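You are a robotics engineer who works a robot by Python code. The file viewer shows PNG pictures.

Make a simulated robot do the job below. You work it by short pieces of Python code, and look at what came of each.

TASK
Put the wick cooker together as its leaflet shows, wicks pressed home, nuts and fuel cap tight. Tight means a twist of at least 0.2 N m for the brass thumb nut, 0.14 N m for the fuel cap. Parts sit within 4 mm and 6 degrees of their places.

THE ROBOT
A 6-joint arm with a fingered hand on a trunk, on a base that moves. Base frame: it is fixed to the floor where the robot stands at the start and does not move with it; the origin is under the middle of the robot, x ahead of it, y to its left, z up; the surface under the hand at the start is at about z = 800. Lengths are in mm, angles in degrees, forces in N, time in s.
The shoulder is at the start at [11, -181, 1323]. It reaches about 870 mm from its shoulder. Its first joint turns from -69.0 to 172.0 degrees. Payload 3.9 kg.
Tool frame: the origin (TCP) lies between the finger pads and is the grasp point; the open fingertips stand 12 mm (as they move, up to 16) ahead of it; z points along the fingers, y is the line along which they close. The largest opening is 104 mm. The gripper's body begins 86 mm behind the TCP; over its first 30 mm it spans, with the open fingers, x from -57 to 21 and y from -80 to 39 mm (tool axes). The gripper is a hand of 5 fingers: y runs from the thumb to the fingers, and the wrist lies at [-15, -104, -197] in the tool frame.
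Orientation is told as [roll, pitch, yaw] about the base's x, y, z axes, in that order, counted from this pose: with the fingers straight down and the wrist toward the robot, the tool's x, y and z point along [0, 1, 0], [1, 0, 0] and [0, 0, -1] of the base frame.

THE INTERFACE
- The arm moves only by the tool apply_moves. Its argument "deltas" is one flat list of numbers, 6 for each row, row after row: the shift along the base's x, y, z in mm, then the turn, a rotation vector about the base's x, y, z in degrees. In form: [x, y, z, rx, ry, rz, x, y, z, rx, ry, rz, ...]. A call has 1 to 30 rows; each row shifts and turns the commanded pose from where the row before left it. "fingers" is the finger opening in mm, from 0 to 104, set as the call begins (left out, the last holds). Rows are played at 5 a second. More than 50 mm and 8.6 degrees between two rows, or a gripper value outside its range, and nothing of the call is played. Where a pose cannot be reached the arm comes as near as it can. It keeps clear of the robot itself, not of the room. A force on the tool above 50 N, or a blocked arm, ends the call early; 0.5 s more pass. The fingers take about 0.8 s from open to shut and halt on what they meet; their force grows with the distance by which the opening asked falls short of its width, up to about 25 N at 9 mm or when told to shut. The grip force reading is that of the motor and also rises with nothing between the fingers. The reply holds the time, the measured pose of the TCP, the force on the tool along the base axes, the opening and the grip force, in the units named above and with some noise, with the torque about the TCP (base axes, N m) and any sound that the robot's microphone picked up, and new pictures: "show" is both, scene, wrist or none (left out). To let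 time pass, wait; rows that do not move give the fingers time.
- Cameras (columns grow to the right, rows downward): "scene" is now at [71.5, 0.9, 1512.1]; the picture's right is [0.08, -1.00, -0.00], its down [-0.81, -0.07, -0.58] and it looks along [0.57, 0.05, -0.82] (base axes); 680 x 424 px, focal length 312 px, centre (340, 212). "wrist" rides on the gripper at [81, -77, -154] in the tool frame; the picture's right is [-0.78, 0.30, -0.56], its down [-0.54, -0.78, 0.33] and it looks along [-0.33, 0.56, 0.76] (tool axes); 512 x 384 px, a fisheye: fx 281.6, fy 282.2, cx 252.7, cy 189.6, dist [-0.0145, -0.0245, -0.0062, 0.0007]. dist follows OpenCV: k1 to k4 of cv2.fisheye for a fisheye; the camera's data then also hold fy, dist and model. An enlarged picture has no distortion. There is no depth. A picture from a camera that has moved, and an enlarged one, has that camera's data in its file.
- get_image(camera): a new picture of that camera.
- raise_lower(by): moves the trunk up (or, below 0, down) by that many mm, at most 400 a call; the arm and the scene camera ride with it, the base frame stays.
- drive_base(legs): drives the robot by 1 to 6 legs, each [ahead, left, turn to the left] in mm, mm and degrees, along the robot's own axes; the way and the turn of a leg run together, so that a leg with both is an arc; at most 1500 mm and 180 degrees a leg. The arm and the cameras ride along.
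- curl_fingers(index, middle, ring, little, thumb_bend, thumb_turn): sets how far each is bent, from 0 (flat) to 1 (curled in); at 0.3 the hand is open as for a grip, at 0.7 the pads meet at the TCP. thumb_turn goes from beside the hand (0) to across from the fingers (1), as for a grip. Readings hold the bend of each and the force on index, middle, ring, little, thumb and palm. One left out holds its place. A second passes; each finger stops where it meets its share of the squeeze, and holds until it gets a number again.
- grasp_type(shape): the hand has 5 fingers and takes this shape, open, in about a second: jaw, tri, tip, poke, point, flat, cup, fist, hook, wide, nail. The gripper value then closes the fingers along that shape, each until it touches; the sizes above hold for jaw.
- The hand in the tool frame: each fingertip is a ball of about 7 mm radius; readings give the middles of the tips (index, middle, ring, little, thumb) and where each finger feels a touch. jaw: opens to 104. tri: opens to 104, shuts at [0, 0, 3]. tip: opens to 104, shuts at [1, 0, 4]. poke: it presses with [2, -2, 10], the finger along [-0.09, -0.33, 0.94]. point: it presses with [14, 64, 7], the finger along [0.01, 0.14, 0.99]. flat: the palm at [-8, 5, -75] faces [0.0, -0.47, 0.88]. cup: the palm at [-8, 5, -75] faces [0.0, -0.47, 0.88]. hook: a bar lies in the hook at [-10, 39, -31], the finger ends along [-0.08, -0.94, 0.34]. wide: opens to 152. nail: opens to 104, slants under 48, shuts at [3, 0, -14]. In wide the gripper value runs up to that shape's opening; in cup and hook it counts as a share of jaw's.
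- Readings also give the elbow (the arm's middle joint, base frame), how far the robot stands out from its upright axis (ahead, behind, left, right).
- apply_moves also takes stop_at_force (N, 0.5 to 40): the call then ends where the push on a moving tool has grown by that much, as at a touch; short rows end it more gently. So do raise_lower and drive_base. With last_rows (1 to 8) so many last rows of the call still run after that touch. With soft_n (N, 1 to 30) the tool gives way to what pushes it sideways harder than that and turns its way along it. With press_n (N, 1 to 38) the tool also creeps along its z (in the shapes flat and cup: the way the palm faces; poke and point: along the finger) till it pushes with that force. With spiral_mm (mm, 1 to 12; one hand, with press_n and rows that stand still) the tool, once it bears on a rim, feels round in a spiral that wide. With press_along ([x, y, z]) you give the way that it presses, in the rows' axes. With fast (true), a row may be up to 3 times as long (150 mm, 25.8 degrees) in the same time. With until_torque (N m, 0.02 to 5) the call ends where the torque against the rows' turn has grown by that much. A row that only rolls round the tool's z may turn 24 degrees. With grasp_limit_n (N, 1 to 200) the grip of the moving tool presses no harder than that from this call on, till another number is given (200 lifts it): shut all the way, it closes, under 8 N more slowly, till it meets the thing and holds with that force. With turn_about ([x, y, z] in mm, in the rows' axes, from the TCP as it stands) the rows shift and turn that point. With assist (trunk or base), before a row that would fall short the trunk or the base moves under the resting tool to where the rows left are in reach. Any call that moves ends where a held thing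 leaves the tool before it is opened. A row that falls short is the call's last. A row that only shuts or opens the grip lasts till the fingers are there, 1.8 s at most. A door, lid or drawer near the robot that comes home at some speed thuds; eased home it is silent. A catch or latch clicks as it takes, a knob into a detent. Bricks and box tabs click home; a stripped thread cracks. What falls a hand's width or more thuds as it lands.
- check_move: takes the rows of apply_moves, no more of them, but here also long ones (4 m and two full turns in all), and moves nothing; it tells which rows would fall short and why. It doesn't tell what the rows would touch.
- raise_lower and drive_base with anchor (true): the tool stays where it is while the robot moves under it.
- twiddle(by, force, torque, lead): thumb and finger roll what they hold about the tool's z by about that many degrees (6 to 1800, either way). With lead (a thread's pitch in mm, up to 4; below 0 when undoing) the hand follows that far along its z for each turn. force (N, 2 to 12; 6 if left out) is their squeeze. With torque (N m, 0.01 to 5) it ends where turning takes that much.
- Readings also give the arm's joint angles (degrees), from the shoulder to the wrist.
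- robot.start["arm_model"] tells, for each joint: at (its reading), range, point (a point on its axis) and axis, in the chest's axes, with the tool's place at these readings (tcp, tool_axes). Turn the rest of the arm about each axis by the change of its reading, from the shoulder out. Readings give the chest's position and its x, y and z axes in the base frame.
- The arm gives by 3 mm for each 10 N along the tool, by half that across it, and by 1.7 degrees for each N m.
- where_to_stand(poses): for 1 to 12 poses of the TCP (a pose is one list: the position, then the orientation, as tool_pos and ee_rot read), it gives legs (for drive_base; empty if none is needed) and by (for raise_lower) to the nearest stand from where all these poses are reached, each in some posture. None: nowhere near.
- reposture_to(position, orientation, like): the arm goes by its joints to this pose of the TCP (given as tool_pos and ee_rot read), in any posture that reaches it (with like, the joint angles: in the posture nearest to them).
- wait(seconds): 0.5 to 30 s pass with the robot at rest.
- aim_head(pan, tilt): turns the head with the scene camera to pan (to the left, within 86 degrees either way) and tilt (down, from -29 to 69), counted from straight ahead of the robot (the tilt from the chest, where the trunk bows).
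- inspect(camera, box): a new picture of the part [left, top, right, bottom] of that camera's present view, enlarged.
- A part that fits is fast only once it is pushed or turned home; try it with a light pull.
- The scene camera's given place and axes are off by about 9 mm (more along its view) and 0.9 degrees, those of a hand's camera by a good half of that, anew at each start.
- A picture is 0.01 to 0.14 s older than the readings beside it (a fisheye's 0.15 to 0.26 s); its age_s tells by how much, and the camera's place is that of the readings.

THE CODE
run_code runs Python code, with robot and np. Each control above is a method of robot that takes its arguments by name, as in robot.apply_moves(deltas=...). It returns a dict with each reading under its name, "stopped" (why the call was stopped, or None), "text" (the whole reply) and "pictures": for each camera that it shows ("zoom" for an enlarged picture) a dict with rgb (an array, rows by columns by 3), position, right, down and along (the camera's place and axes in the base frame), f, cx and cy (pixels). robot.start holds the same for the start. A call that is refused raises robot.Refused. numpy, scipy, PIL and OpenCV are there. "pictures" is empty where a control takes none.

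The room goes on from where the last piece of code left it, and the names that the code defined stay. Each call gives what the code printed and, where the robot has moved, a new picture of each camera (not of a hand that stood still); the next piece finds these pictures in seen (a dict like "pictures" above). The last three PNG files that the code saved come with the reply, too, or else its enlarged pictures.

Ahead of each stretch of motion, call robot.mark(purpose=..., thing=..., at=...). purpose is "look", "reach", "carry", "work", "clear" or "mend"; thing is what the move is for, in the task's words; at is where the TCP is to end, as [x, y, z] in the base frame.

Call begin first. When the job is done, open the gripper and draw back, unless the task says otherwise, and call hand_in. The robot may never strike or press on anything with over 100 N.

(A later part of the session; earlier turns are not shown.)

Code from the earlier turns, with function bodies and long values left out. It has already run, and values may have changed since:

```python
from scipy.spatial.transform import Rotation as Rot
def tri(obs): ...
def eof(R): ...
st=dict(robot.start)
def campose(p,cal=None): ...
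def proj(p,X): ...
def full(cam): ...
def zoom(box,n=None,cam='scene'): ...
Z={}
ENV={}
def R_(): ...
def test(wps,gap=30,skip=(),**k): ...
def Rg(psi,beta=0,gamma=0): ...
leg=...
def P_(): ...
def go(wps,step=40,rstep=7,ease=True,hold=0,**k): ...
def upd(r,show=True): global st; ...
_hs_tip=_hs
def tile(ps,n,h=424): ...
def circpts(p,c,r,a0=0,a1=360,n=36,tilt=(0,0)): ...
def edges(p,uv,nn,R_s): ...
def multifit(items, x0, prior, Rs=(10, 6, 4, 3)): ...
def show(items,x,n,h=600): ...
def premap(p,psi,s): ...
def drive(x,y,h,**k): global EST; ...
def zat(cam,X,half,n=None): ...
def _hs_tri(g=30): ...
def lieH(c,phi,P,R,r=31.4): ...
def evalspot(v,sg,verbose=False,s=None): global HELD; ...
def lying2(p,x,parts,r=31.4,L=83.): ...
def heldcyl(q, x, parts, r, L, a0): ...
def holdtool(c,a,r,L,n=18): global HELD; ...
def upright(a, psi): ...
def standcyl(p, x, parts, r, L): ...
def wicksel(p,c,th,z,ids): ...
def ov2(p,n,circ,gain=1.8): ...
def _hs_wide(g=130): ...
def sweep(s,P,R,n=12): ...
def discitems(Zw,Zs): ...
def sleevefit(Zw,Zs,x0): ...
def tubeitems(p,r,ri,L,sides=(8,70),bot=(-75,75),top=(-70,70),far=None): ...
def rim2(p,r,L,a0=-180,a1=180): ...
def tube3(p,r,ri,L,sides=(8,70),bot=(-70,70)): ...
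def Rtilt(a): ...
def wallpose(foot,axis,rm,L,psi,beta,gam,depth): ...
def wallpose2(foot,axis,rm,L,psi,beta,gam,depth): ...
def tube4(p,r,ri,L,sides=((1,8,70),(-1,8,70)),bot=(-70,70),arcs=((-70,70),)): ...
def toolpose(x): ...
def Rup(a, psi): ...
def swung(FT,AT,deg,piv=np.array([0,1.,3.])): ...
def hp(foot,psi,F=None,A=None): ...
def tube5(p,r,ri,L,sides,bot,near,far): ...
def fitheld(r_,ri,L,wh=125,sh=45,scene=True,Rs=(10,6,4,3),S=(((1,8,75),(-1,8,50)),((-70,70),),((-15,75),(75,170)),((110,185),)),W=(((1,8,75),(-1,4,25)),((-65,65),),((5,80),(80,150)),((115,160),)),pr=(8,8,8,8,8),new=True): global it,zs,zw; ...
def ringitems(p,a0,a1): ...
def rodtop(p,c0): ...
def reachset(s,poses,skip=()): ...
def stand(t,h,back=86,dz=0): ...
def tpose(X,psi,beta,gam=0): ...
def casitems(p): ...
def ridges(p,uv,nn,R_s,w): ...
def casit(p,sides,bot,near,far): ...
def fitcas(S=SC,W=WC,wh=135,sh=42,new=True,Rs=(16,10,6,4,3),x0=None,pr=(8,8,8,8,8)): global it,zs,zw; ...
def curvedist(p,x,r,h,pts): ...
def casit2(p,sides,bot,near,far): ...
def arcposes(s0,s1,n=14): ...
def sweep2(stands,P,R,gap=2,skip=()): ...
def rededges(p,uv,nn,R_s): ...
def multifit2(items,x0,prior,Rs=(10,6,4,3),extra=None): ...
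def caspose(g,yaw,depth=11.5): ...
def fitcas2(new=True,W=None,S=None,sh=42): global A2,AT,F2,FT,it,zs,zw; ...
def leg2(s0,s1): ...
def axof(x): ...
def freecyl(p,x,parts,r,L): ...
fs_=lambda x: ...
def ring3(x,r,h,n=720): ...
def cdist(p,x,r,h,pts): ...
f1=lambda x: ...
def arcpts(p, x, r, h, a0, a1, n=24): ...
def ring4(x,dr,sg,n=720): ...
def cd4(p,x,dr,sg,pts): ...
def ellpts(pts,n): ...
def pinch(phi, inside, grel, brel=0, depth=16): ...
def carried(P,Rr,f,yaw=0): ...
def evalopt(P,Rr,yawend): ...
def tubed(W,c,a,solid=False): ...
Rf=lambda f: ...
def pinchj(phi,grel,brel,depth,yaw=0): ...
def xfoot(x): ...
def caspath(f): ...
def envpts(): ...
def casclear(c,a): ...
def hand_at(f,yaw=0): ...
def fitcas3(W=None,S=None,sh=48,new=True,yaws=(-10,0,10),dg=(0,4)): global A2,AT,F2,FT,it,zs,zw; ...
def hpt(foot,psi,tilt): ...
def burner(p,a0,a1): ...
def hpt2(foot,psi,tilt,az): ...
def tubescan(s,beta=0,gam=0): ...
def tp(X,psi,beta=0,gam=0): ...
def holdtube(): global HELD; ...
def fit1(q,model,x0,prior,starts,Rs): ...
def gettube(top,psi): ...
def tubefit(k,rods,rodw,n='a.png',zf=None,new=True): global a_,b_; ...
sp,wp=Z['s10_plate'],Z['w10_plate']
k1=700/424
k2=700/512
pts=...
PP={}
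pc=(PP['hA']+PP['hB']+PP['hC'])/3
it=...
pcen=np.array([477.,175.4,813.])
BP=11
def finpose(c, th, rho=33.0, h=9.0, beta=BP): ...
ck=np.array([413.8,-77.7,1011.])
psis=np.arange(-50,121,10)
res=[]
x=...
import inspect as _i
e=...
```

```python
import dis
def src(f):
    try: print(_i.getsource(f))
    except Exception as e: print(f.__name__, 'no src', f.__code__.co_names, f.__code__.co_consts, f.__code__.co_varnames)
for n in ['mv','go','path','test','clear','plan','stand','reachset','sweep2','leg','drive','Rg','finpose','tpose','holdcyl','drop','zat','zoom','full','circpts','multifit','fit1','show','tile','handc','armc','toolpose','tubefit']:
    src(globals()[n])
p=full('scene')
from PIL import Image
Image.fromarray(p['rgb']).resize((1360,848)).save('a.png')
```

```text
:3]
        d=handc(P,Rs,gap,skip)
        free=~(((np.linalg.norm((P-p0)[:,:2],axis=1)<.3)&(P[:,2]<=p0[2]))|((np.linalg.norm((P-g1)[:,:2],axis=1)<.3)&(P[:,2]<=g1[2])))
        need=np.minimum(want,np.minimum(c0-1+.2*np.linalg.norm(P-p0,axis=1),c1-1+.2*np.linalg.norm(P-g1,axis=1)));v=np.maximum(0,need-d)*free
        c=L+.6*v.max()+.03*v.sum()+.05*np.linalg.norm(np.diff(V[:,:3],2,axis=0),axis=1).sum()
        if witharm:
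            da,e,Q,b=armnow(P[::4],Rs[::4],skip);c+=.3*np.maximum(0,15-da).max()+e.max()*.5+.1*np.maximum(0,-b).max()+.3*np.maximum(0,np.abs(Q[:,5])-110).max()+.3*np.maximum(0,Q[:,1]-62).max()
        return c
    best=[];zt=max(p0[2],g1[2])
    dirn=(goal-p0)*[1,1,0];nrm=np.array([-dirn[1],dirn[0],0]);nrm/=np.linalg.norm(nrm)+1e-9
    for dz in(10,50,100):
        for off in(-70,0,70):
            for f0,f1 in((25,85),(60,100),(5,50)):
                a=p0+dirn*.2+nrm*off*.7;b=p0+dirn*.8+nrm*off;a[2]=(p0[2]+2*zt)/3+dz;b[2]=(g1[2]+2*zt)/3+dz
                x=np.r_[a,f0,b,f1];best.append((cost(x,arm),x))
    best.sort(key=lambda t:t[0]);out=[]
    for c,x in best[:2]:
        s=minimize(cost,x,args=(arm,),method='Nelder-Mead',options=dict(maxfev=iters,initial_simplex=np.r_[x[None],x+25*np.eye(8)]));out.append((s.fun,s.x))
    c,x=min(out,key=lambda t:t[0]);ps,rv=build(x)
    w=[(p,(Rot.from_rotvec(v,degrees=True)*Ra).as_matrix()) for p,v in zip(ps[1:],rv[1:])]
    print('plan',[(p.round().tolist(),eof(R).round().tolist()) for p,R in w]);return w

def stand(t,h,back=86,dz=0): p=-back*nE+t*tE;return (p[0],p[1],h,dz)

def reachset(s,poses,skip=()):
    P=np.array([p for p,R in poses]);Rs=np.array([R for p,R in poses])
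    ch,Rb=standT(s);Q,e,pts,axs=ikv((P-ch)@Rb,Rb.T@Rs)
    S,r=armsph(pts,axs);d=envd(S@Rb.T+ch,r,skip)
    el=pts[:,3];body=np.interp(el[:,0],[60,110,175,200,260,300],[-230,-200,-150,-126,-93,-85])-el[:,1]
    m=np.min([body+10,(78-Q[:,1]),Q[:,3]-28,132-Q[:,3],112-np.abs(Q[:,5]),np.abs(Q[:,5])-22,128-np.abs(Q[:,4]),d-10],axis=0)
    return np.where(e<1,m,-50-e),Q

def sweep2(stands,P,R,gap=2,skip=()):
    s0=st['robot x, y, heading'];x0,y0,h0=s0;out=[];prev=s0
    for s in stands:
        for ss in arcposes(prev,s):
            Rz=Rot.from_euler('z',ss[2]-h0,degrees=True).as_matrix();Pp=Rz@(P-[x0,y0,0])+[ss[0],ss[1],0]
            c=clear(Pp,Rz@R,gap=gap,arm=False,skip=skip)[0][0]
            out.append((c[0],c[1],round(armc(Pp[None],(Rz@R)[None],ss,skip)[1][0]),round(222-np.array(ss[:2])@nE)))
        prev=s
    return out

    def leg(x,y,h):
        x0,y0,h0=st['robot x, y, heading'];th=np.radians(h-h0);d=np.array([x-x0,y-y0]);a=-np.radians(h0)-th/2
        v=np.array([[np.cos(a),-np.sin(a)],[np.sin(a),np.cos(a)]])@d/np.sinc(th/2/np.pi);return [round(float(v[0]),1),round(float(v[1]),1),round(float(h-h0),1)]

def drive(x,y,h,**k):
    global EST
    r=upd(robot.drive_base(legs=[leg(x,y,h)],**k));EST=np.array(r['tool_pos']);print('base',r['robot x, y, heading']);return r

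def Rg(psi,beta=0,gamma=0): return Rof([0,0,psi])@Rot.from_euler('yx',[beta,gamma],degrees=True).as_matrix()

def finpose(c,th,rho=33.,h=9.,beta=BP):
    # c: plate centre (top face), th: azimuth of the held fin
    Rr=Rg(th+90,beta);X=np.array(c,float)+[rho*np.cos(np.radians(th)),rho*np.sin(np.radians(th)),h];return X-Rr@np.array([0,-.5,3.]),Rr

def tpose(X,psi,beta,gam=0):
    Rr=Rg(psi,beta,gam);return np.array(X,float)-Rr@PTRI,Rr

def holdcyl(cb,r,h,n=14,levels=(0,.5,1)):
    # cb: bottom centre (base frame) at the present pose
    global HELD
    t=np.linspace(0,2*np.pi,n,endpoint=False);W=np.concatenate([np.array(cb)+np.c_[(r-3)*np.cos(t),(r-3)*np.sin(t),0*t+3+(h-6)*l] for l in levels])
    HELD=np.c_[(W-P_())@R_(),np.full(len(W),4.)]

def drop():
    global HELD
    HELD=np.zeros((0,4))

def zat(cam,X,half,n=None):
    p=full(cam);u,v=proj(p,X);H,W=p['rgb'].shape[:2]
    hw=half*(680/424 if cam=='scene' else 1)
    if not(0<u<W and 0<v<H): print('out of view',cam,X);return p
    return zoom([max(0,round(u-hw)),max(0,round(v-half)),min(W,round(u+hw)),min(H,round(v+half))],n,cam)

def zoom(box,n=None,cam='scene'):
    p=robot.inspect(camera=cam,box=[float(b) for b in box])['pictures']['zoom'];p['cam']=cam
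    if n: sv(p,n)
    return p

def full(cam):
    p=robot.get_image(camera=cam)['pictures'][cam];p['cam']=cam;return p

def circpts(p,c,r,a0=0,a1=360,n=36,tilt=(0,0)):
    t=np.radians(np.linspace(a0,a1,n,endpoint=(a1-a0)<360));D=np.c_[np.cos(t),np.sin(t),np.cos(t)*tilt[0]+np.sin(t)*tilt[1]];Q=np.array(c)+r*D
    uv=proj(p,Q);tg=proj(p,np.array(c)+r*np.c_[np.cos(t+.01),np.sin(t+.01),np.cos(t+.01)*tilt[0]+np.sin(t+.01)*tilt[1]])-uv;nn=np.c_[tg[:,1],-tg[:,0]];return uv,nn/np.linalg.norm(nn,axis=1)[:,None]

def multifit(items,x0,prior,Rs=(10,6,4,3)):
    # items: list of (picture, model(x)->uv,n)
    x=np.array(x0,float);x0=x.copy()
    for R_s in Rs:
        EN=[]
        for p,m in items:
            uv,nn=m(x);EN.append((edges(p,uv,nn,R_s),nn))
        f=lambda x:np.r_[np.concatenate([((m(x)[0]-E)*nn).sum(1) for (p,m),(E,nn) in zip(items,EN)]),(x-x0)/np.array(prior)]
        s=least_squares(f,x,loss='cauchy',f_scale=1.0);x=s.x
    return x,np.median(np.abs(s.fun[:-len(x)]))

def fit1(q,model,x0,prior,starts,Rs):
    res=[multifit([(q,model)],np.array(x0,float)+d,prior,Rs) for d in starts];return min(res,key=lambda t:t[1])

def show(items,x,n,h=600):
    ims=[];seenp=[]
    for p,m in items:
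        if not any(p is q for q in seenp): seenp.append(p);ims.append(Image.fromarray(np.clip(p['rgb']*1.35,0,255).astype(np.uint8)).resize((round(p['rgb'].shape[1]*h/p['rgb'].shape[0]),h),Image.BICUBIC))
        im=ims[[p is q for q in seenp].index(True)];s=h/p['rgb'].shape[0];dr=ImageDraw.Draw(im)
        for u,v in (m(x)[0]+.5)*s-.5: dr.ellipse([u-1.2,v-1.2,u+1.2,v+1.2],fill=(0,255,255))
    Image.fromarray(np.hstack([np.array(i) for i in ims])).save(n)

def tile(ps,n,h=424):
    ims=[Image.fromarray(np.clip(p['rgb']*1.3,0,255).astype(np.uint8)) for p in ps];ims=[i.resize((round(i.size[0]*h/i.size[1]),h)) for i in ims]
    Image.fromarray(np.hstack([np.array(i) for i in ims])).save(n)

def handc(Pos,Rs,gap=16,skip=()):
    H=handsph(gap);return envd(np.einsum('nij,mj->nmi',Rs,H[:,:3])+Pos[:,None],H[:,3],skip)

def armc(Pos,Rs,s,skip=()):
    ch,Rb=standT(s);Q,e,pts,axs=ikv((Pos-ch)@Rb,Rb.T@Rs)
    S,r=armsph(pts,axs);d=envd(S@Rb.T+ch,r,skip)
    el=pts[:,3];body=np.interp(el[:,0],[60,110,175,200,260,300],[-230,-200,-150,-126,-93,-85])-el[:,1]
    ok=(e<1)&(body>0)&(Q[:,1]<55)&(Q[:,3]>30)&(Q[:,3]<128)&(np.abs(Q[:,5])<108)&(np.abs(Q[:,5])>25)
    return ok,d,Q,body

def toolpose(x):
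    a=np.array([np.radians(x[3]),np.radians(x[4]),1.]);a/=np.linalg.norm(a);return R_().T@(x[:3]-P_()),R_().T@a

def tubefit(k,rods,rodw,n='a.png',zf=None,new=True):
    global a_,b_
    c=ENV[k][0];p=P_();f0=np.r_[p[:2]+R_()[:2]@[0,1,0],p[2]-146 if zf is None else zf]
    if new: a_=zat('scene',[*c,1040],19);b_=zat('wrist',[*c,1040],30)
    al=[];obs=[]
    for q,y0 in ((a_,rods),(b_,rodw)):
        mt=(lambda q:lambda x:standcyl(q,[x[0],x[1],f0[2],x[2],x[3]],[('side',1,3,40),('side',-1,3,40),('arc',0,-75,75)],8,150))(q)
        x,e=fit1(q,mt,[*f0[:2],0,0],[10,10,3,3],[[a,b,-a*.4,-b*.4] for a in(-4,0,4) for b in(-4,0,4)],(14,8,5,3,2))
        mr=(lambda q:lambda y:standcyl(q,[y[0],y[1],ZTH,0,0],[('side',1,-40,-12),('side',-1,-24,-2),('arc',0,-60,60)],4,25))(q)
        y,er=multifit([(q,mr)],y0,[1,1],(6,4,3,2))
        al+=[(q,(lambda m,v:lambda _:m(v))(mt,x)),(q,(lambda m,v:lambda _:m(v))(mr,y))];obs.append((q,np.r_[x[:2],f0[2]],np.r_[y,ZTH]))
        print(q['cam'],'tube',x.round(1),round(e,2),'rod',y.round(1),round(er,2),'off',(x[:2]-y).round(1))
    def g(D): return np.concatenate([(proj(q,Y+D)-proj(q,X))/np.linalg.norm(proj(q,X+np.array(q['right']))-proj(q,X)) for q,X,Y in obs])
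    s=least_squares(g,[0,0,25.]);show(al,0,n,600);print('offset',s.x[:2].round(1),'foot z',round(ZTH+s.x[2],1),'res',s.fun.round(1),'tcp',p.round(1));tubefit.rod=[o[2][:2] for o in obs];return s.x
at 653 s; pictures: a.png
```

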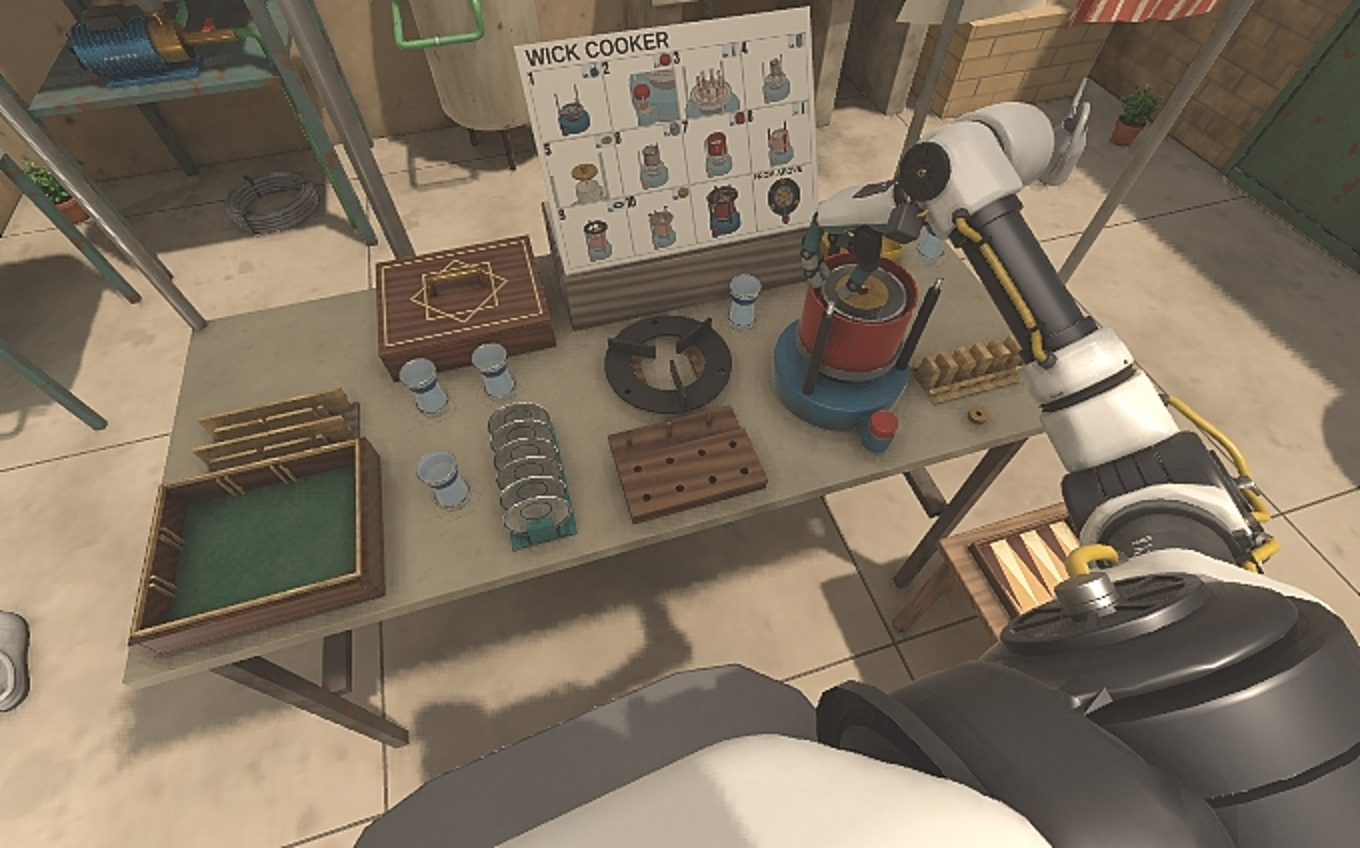

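```python
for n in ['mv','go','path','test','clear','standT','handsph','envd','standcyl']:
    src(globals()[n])
a=zoom([278,100,340,138]);b=zoom([345,80,410,122]);c=zat('scene',[*pcen[:2],813],34)
tile([a,b],'a.png',500);tile([c],'b.png',700)
```

```text
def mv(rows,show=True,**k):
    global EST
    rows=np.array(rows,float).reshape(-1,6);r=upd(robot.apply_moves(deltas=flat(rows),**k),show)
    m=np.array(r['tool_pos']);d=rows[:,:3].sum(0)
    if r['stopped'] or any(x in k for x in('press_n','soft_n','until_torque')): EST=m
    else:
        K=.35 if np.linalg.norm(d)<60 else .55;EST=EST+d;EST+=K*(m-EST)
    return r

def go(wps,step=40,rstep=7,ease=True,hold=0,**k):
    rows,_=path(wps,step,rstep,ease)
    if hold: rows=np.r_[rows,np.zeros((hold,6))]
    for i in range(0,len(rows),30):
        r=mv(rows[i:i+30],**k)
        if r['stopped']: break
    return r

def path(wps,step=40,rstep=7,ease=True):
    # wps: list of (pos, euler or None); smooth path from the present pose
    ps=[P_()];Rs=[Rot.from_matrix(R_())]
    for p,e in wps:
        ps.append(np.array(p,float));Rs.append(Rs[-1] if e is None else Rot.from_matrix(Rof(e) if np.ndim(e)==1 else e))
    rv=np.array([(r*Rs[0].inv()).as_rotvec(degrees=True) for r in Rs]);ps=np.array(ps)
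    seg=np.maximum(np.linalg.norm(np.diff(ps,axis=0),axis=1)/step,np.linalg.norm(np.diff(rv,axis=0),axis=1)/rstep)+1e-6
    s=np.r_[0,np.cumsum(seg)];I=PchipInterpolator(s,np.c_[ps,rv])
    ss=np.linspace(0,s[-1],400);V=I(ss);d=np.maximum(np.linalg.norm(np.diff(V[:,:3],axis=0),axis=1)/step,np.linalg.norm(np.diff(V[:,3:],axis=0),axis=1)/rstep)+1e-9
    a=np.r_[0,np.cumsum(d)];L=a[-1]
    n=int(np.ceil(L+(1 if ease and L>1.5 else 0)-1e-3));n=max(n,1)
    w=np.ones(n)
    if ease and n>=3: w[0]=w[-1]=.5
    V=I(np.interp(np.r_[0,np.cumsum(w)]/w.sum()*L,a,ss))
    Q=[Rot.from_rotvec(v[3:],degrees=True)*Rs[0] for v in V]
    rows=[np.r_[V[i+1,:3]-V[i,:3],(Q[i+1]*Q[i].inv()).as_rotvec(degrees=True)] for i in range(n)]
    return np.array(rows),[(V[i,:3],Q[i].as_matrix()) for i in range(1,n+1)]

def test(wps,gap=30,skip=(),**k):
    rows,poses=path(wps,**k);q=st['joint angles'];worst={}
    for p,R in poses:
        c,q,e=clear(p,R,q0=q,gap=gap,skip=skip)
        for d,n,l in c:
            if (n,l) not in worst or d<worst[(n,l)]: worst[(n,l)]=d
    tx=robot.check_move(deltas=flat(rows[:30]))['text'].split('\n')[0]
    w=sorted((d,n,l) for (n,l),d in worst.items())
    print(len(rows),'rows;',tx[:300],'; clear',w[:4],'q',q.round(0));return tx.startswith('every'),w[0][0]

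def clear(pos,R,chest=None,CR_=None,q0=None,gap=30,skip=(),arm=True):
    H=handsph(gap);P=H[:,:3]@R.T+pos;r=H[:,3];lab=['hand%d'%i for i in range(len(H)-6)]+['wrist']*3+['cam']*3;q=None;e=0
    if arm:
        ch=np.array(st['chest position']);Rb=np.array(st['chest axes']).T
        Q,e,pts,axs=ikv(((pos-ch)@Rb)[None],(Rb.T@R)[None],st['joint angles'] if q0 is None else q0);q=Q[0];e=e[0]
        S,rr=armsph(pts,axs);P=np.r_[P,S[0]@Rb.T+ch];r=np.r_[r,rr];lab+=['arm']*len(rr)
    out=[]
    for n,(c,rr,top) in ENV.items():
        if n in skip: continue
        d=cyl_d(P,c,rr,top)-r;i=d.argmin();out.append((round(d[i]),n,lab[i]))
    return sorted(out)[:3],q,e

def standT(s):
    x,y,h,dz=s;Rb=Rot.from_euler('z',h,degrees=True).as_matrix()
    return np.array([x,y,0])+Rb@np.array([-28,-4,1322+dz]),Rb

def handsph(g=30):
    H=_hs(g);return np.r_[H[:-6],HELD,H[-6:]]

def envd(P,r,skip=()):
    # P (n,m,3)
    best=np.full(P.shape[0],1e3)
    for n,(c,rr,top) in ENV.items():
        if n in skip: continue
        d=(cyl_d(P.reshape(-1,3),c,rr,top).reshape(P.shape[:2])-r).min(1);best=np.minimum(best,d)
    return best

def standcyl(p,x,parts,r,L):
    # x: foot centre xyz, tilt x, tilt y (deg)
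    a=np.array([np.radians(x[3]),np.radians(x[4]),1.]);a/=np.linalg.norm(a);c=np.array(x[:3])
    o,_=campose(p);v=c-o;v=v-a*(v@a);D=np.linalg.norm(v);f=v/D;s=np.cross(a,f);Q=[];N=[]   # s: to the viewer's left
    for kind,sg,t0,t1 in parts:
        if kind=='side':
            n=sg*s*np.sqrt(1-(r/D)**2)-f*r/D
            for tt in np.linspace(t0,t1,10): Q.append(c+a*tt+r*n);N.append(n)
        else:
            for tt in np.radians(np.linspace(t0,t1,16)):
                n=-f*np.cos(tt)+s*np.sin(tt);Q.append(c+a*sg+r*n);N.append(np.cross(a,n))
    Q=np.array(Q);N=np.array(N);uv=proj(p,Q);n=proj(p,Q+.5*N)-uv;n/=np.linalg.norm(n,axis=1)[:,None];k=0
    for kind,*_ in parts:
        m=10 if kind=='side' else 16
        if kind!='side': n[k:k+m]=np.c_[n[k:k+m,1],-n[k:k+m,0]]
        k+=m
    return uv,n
at 653 s; pictures: a.png, b.png
```

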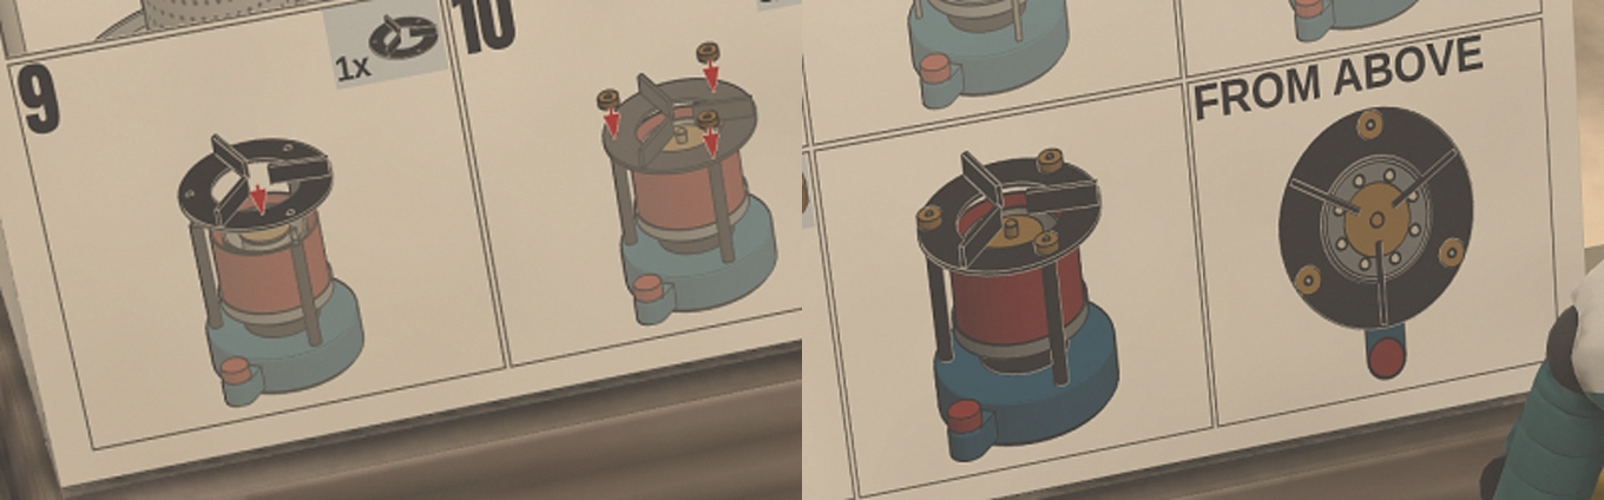

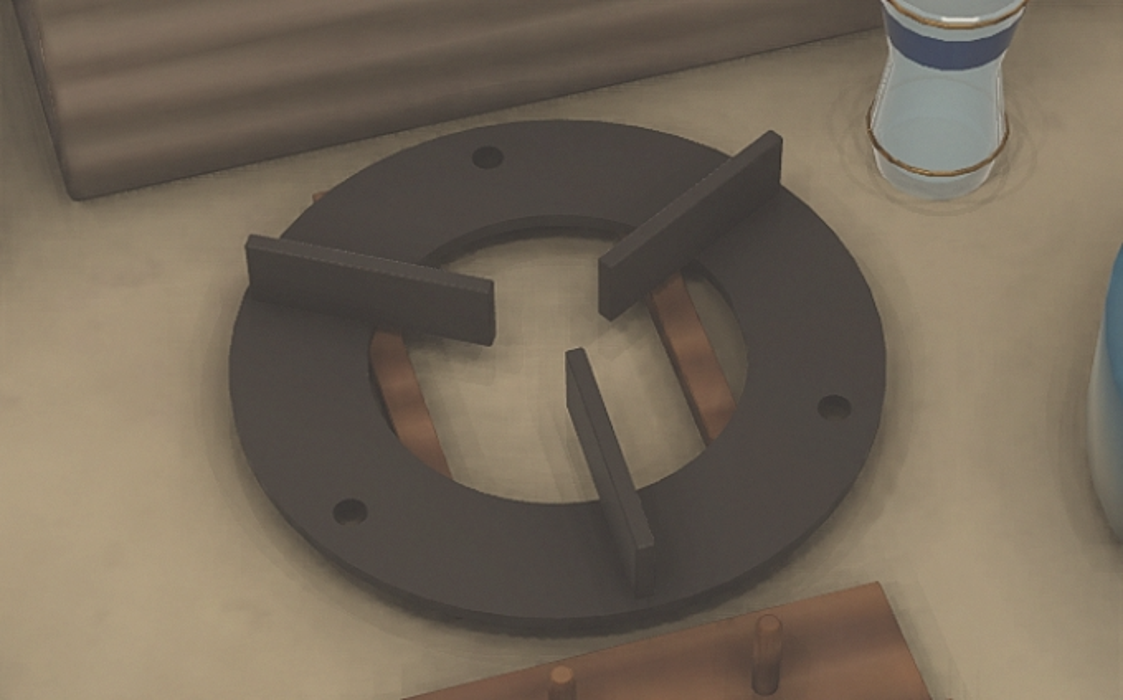

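```python
_hs=_hs_wide
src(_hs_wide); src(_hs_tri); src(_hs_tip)
RODS={'B':np.array([498.6,-63.8]),'L':np.array([358.7,-12.]),'R':np.array([385,-159.6])}
pk=finpose(pcen,-52);pl=finpose(ck+[0,0,0],-50);ph=finpose(ck+[0,0,45],-50)
print(pk[0],pl[0])
res=[]
psis=np.arange(-90,181,10)
for t in (60,100,140,180,220,260):
  for h in (-5,5,15,25):
    for back in (50,86,130):
      for dz in (30,0,-40):
        s=stand(t,h,back,dz)
        m,_=reachset(s,[pk,pl,ph],skip=('plate','knob','rodB','rodL','rodR'))
        if m.min()<5: continue
        rr=[]
        for k,c in RODS.items():
            mm,_=reachset(s,[(np.r_[c,1025],Rg(p)) for p in psis],skip=('plate',));ok=psis[mm>0];rr.append((ok.min(),ok.max(),len(ok)) if len(ok) else (0,0,0))
        nn=[]
        for c in ((312,-267),(550,-226)):
            mm,_=reachset(s,[(np.r_[c,813],Rg(p)) for p in psis],skip=('plate',));ok=psis[mm>3];nn.append((ok.min(),ok.max(),len(ok)) if len(ok) else (0,0,0))
        res.append((t,h,back,dz,round(m.min()),[tuple(map(int,r)) for r in rr],[tuple(map(int,r)) for r in nn]))
res.sort(key=lambda r:-(min(x[2] for x in r[5])+min(3,r[6][0][2])*2+min(3,r[6][1][2])*2))
for r in res[:25]: print(r)
```

```text
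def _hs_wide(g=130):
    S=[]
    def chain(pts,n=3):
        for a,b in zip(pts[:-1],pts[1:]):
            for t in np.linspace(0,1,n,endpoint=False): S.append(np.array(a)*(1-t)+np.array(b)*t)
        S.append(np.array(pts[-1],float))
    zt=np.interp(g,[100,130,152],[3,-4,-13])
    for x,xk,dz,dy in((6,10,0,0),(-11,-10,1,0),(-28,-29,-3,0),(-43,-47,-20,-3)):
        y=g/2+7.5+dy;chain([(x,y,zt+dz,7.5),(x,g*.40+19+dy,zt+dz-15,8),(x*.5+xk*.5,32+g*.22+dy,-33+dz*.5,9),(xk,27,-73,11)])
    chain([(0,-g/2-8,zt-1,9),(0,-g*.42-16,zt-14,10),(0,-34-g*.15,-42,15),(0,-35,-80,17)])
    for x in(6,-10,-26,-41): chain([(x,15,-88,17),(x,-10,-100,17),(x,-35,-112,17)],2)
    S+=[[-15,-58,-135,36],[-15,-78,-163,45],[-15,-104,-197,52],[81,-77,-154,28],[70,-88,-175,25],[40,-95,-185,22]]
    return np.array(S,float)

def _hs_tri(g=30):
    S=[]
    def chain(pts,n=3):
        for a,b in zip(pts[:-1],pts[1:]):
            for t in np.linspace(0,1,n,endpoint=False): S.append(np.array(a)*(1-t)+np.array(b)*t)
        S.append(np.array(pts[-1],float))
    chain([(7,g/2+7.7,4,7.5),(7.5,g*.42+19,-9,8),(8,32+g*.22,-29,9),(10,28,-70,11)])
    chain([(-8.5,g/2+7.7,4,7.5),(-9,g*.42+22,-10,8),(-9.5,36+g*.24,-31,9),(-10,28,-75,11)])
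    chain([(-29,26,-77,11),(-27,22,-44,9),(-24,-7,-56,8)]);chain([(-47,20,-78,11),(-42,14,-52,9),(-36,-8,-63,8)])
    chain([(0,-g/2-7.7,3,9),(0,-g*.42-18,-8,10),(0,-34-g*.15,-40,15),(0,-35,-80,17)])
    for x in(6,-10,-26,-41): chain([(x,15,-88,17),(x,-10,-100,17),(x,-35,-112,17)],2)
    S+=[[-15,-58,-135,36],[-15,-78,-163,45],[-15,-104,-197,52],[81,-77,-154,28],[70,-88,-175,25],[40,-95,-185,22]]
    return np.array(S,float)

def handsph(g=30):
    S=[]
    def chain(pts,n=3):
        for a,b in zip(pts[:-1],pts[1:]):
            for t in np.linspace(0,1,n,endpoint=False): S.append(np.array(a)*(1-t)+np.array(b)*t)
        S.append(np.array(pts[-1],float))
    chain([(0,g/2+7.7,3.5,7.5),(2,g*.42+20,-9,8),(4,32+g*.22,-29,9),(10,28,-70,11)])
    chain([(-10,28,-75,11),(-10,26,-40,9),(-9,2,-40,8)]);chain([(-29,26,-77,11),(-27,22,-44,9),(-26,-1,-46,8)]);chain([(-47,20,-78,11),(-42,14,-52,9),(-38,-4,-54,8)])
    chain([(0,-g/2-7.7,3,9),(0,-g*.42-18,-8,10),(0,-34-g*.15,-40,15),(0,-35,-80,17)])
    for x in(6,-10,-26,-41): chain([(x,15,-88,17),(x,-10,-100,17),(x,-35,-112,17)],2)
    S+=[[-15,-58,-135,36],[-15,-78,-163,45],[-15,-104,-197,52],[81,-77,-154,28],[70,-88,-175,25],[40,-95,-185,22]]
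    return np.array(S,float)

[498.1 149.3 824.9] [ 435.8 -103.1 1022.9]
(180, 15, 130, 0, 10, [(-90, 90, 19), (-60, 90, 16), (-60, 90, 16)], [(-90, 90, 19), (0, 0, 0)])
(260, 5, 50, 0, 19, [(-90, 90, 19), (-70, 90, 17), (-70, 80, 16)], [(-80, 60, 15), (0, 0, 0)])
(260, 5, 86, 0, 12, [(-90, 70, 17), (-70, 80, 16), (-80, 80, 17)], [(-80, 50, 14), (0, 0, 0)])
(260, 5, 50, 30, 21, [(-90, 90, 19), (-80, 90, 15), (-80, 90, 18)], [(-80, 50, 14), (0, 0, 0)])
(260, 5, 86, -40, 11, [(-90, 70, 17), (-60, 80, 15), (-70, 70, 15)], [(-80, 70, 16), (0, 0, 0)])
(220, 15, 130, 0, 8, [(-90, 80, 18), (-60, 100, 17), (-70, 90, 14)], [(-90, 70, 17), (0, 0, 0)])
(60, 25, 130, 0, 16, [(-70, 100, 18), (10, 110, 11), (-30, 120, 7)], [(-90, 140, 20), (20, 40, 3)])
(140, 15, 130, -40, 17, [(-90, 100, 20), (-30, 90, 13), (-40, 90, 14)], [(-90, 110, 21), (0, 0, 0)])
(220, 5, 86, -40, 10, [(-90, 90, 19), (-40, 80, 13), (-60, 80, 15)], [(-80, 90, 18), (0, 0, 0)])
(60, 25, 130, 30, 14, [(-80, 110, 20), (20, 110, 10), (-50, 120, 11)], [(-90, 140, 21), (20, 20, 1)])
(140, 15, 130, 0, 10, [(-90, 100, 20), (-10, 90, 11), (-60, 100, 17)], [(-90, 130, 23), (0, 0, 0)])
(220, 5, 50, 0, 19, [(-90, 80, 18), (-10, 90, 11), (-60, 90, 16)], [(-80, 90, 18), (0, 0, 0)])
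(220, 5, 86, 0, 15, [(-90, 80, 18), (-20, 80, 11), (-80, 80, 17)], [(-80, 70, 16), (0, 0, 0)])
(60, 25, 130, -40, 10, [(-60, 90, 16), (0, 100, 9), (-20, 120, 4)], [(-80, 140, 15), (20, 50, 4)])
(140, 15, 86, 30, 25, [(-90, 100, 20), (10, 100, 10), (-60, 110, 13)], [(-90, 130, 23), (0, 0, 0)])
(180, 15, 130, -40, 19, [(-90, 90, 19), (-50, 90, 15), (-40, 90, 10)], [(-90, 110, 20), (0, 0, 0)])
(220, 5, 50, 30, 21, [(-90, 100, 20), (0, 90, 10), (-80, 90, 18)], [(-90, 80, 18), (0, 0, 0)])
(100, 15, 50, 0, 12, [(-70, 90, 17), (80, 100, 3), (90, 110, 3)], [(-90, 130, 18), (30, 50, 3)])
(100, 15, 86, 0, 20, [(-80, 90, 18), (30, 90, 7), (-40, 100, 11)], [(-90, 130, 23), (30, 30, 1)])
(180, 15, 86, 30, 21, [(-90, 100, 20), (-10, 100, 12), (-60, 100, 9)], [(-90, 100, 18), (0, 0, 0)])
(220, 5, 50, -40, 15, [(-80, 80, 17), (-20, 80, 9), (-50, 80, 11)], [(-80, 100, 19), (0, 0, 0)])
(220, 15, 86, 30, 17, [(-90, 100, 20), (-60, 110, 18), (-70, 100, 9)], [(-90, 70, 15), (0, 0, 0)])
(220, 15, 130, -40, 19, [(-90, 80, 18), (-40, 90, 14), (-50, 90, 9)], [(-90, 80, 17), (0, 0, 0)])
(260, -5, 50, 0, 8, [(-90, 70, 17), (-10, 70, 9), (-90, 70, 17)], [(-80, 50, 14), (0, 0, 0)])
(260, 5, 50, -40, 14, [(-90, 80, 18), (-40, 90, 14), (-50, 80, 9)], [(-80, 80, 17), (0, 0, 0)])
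at 653 s; pictures: none, as the robot has not moved
```

```python
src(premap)
S1=stand(220,15,86,30);print(S1,leg(*S1[:3]))
above=pk[0]+[0,0,120]
s0=st['robot x, y, heading'];print(s0)
def unmap(P,R,s):
    x0,y0,h0=st['robot x, y, heading'];Rz=Rot.from_euler('z',h0-s[2],degrees=True).as_matrix()
    return Rz@(np.array(P)-[s[0],s[1],0])+[x0,y0,0],Rz@R
P1,R1=unmap(above,pk[1],S1);print(P1,eof(R1))
w=[(P_()+[0,40,4],None),((P1+P_())/2+[0,25,32],None),(P1,R1)]
w=[(P_()+[3,60,2],Rg(39.5,2)),(P1,R1)]
print(test(w,gap=60))
print(sweep2([S1],P1,R1,gap=20))
```

```text
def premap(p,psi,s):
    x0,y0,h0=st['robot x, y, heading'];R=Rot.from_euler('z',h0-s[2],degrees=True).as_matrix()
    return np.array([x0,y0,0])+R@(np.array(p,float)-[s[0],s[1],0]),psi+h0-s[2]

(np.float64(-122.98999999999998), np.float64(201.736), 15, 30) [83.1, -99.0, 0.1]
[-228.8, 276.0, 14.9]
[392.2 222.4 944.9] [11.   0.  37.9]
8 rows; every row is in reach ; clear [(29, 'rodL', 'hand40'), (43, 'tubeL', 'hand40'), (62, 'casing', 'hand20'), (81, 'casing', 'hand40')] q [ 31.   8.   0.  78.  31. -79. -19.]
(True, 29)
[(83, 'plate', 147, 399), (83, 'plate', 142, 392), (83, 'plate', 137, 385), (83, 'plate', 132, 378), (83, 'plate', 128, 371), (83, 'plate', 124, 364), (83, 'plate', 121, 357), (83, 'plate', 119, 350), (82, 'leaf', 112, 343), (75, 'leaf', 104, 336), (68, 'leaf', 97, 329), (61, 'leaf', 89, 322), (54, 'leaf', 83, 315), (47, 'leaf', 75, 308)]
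at 653 s; pictures: scene, wrist
```

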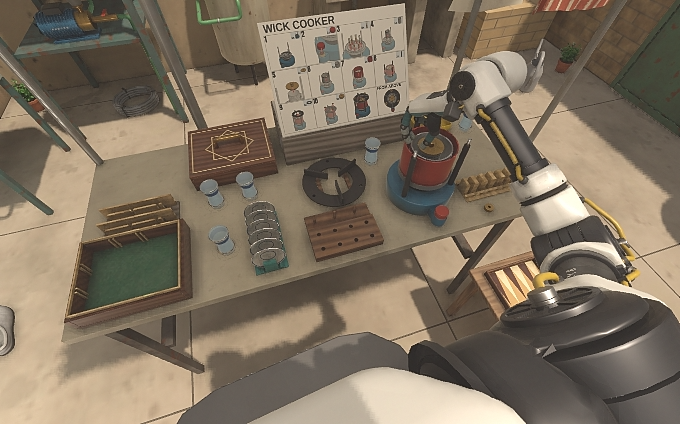

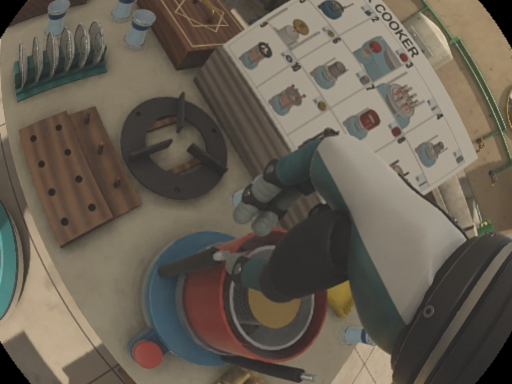

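```python
robot.mark(purpose='reach',thing='top plate',at=[float(v) for v in pk[0]])
go(w,show=False,fingers=50)
upd(robot.grasp_type(shape='jaw'),False)
drive(*S1[:3])
print(P_(),eof(R_()))
```

```text
t 657.9 pos [498.4, 148.3, 947.7] rot [11.1, 0.2, 38.3] F [-0.6, 0.0, 0.4] M [0.02, 0.0, -0.02] gap 102.2 ff [0.0, 0.0, 0.0, 0.1, 0.1, 0.0]  
base [-117.8, 204.7, 15.2]
[498.4 148.3 947.7] [11.1  0.2 38.3]
at 658 s; pictures: scene, wrist
```

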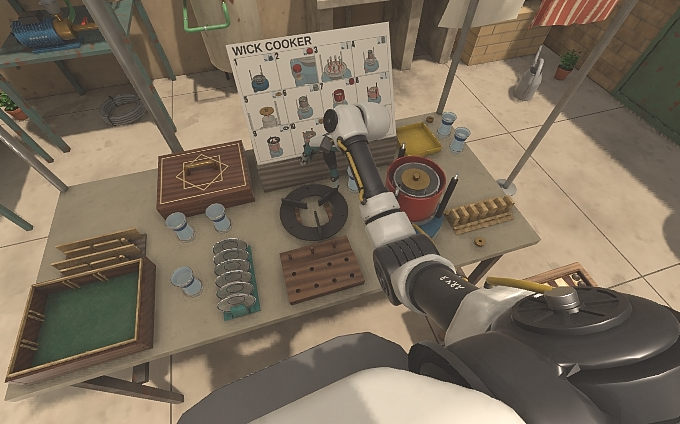

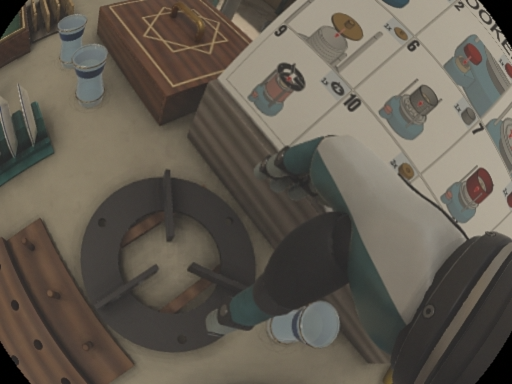

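```python
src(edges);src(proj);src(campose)
a_=zat('scene',[*pcen[:2],813],42);b_=zat('wrist',[*pcen[:2],813],95)
def plateR(x): return Rot.from_rotvec([x[4],x[5],0],degrees=True).as_matrix()@Rot.from_euler('z',x[3],degrees=True).as_matrix()
PG=dict(ro=101.,ri=58.,rh=86.5,hr=5.,fh=24.,ft=5.,f0=20.5,f1=96.5,th=5.)
def platemodel(q,parts,g=None):
    # plate frame: holes at az 0,120,240; fins at 60,180,300; origin on top face; x[3]=az of hole B
    def m(x):
        G=dict(PG);
        if g: G.update(g(x))
        Rm=plateR(x);c=np.array(x[:3]);Q=[];T=[]
        for pt in parts:
            k=pt[0]
            if k in('out','in','outb','inb'):
                r=G['ro'] if k.startswith('out') else G['ri'];z=-G['th'] if k.endswith('b') else 0
                for t in np.radians(np.linspace(pt[1],pt[2],max(3,int((pt[2]-pt[1])/6)))): Q.append([r*np.cos(t),r*np.sin(t),z]);T.append([-np.sin(t),np.cos(t),0])
            elif k=='hole':
                a=np.radians(pt[1])
                for t in np.linspace(0,2*np.pi,12,endpoint=False): Q.append([G['rh']*np.cos(a)+G['hr']*np.cos(t),G['rh']*np.sin(a)+G['hr']*np.sin(t),0]);T.append([-np.sin(t),np.cos(t),0])
            elif k=='fin':
                a=np.radians(pt[1]);u=np.array([np.cos(a),np.sin(a),0]);v=np.array([-np.sin(a),np.cos(a),0])
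                for r in np.linspace(pt[3],pt[4],8): Q.append(r*u+pt[2]*G['ft']/2*v+[0,0,G['fh']]);T.append(u)
        Q=np.array(Q)@Rm.T+c;T=np.array(T)@Rm.T;uv=proj(q,Q);tg=proj(q,Q+.2*T)-uv;nn=np.c_[tg[:,1],-tg[:,0]];return uv,nn/np.linalg.norm(nn,axis=1)[:,None]
    return m
x0=[*pcen[:2],813,8,0,0]
parts=[('out',0,360),('in',0,360),('hole',0),('hole',120),('hole',240)]+[('fin',a,s,24,92) for a in(60,180,300) for s in(-1,1)]
show([(a_,platemodel(a_,parts)),(b_,platemodel(b_,parts))],x0,'a.png',700)
```

```text
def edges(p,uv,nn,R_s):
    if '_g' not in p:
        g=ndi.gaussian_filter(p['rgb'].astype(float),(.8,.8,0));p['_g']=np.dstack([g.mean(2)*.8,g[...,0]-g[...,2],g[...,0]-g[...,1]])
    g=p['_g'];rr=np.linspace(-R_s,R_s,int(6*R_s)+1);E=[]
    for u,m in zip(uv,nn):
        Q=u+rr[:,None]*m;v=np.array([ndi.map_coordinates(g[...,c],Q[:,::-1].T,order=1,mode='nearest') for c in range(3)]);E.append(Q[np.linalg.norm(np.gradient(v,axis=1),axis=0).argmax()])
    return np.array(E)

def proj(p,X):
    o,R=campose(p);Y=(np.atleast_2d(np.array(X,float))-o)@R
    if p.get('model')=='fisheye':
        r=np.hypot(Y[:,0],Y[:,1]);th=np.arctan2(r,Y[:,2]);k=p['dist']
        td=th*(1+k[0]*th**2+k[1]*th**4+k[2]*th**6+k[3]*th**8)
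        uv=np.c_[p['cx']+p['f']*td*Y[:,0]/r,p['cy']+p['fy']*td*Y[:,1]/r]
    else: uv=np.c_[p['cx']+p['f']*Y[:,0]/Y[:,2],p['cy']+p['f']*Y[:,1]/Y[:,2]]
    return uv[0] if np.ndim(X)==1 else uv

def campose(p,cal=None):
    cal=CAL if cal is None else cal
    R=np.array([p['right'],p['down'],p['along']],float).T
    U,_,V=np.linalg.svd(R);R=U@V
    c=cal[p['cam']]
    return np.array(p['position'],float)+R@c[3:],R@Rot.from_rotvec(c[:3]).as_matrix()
at 658 s; pictures: a.png
```

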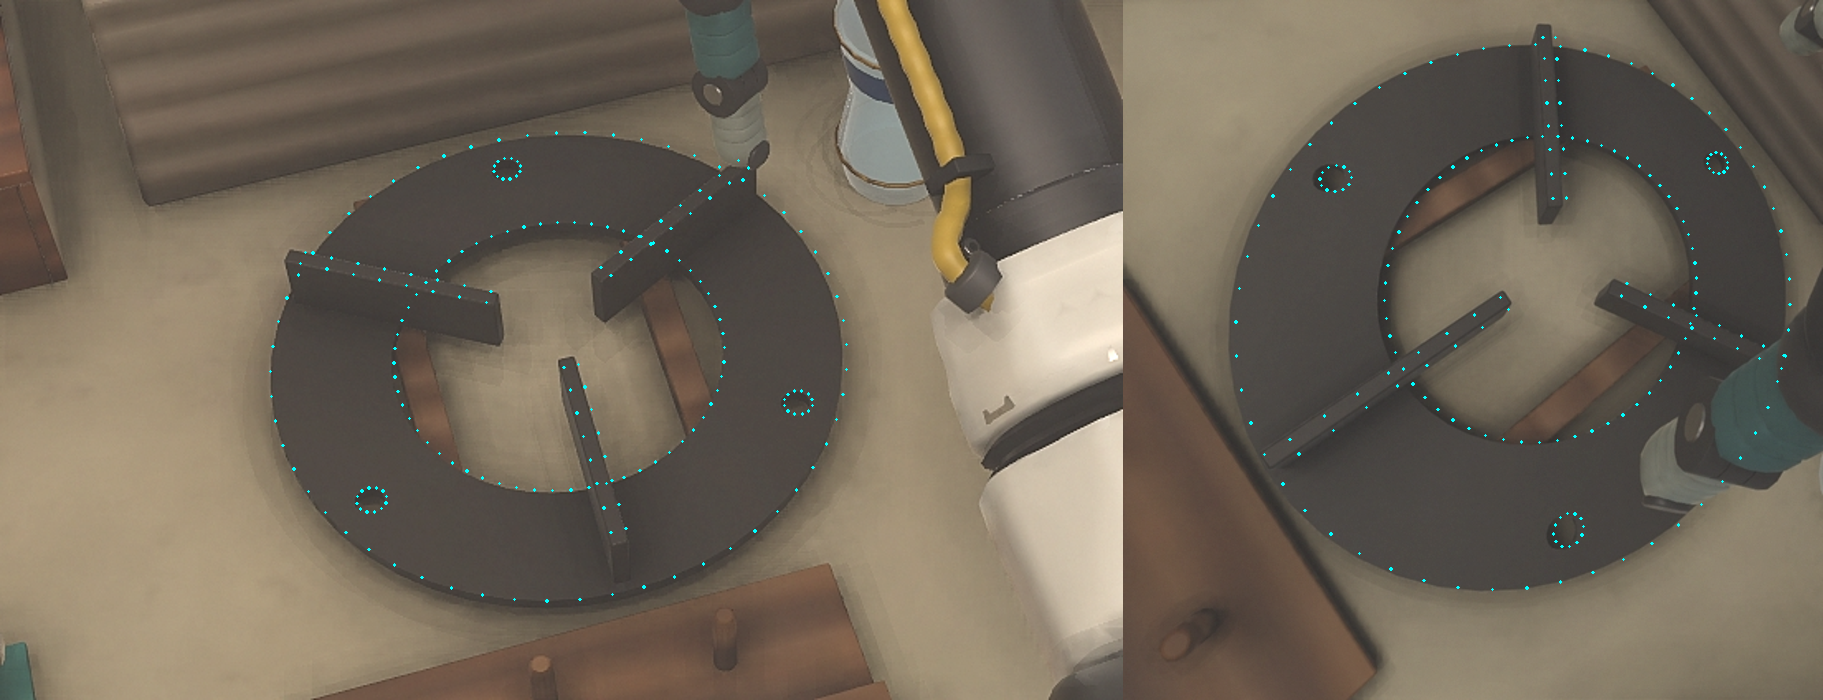

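```python
Z['s11_plate']=a_;Z['w11_plate']=b_
fins=lambda L:[('fin',a,s,24,r1) for a,r1 in L for s in(-1,1)]
ps=[('out',-45,50),('out',70,110),('out',250,285),('outb',125,170),('outb',195,240),('in',75,165),('in',195,280),('inb',-40,40),('hole',0),('hole',120),('hole',240)]+[('fin',60,-1,24,50),('fin',180,1,24,50),('fin',300,1,24,50)]
pw=[('out',-20,50),('out',70,170),('out',190,255),('in',-45,45),('in',195,280),('hole',0),('hole',120),('hole',240)]+[('fin',60,-1,24,50),('fin',180,-1,24,50),('fin',60,1,24,50)]
def gg(x): return dict(ro=x[8],ri=x[9],hr=x[10],th=x[11],fh=x[12])
ms=platemodel(a_,ps,gg);mw0=platemodel(b_,pw,gg)
mw=lambda x:mw0(np.r_[x[6],x[7],x[2:]])
X0=[*pcen[:2],813,8,0,0,*pcen[:2],101,58,5,5,24]
x,e=multifit([(a_,ms),(b_,mw)],X0,[5,5,1,3,.1,.1,5,5,2,2,1,1,1],(7,5,3,2));print(x.round(2),e)
show([(a_,ms),(b_,mw)],x,'a.png',700)
```

```text
[475.9 176.4 814.1   7.9  -0.    0.  474.7 176.4 100.3  58.1   5.    9.6  25.6] 0.3500356068209024
at 658 s; pictures: a.png
```

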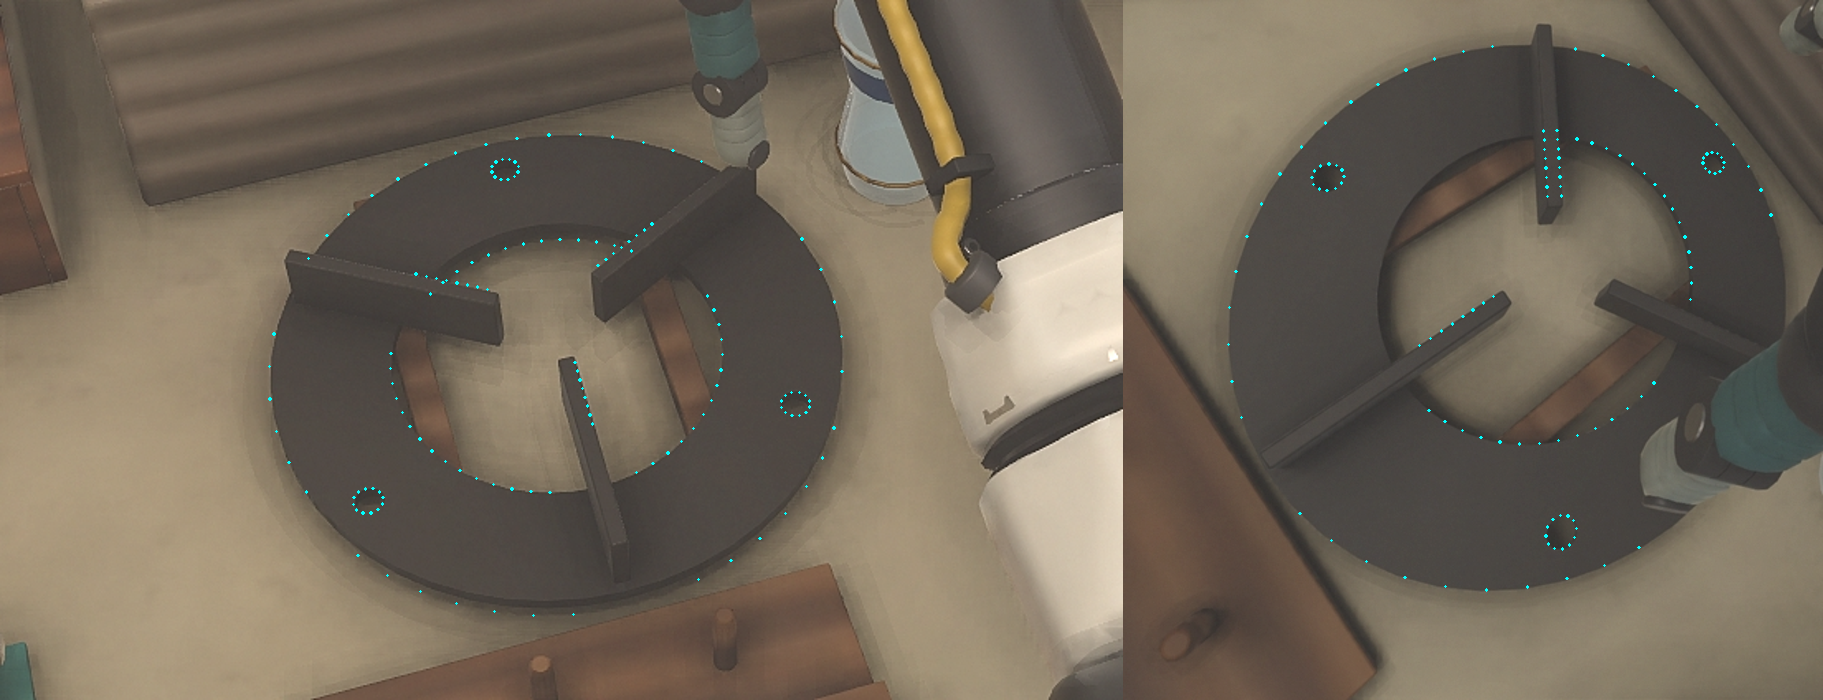

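```python
PG.update(ro=100.3,ri=58.1,fh=25.)
pcen=np.array([474.9,176.4,813.8]);pk=finpose(pcen,-52.1)
w=[(pk[0]+[0,0,7],pk[1])]
print(test(w,gap=16,skip=('plate',),step=24))
go(w,step=24,hold=2,fingers=16,show=False);F0=np.array(st['wrist_force']);print(P_(),F0,st['moment'])
print(np.round(st['fingertips'],1) if not isinstance(st['fingertips'],dict) else st['fingertips'])
b_=zat('wrist',pcen+[15,-20,10],50);a_=zat('scene',pcen+[15,-20,10],22);tile([a_,b_],'a.png',650)
```

```text
6 rows; every row is in reach ; clear [(11, 'casing', 'wrist'), (30, 'outer', 'wrist'), (39, 'glass', 'hand66'), (41, 'lbox', 'hand36')] q [ 32.   7.   0.  57.  34. -61. -31.]
(True, 11)
[496.6 151.  831.9] [ 0.5 -0.1  0.1] [-0.03, -0.02, 0.02]
[[  5.9  15.2   3.3]
 [-10.3  15.1   4.2]
 [-27.2  16.1   0.6]
 [-42.7  17.  -12.6]
 [  0.2 -16.8   2.4]]
at 660 s; pictures: scene, wrist, a.png
```

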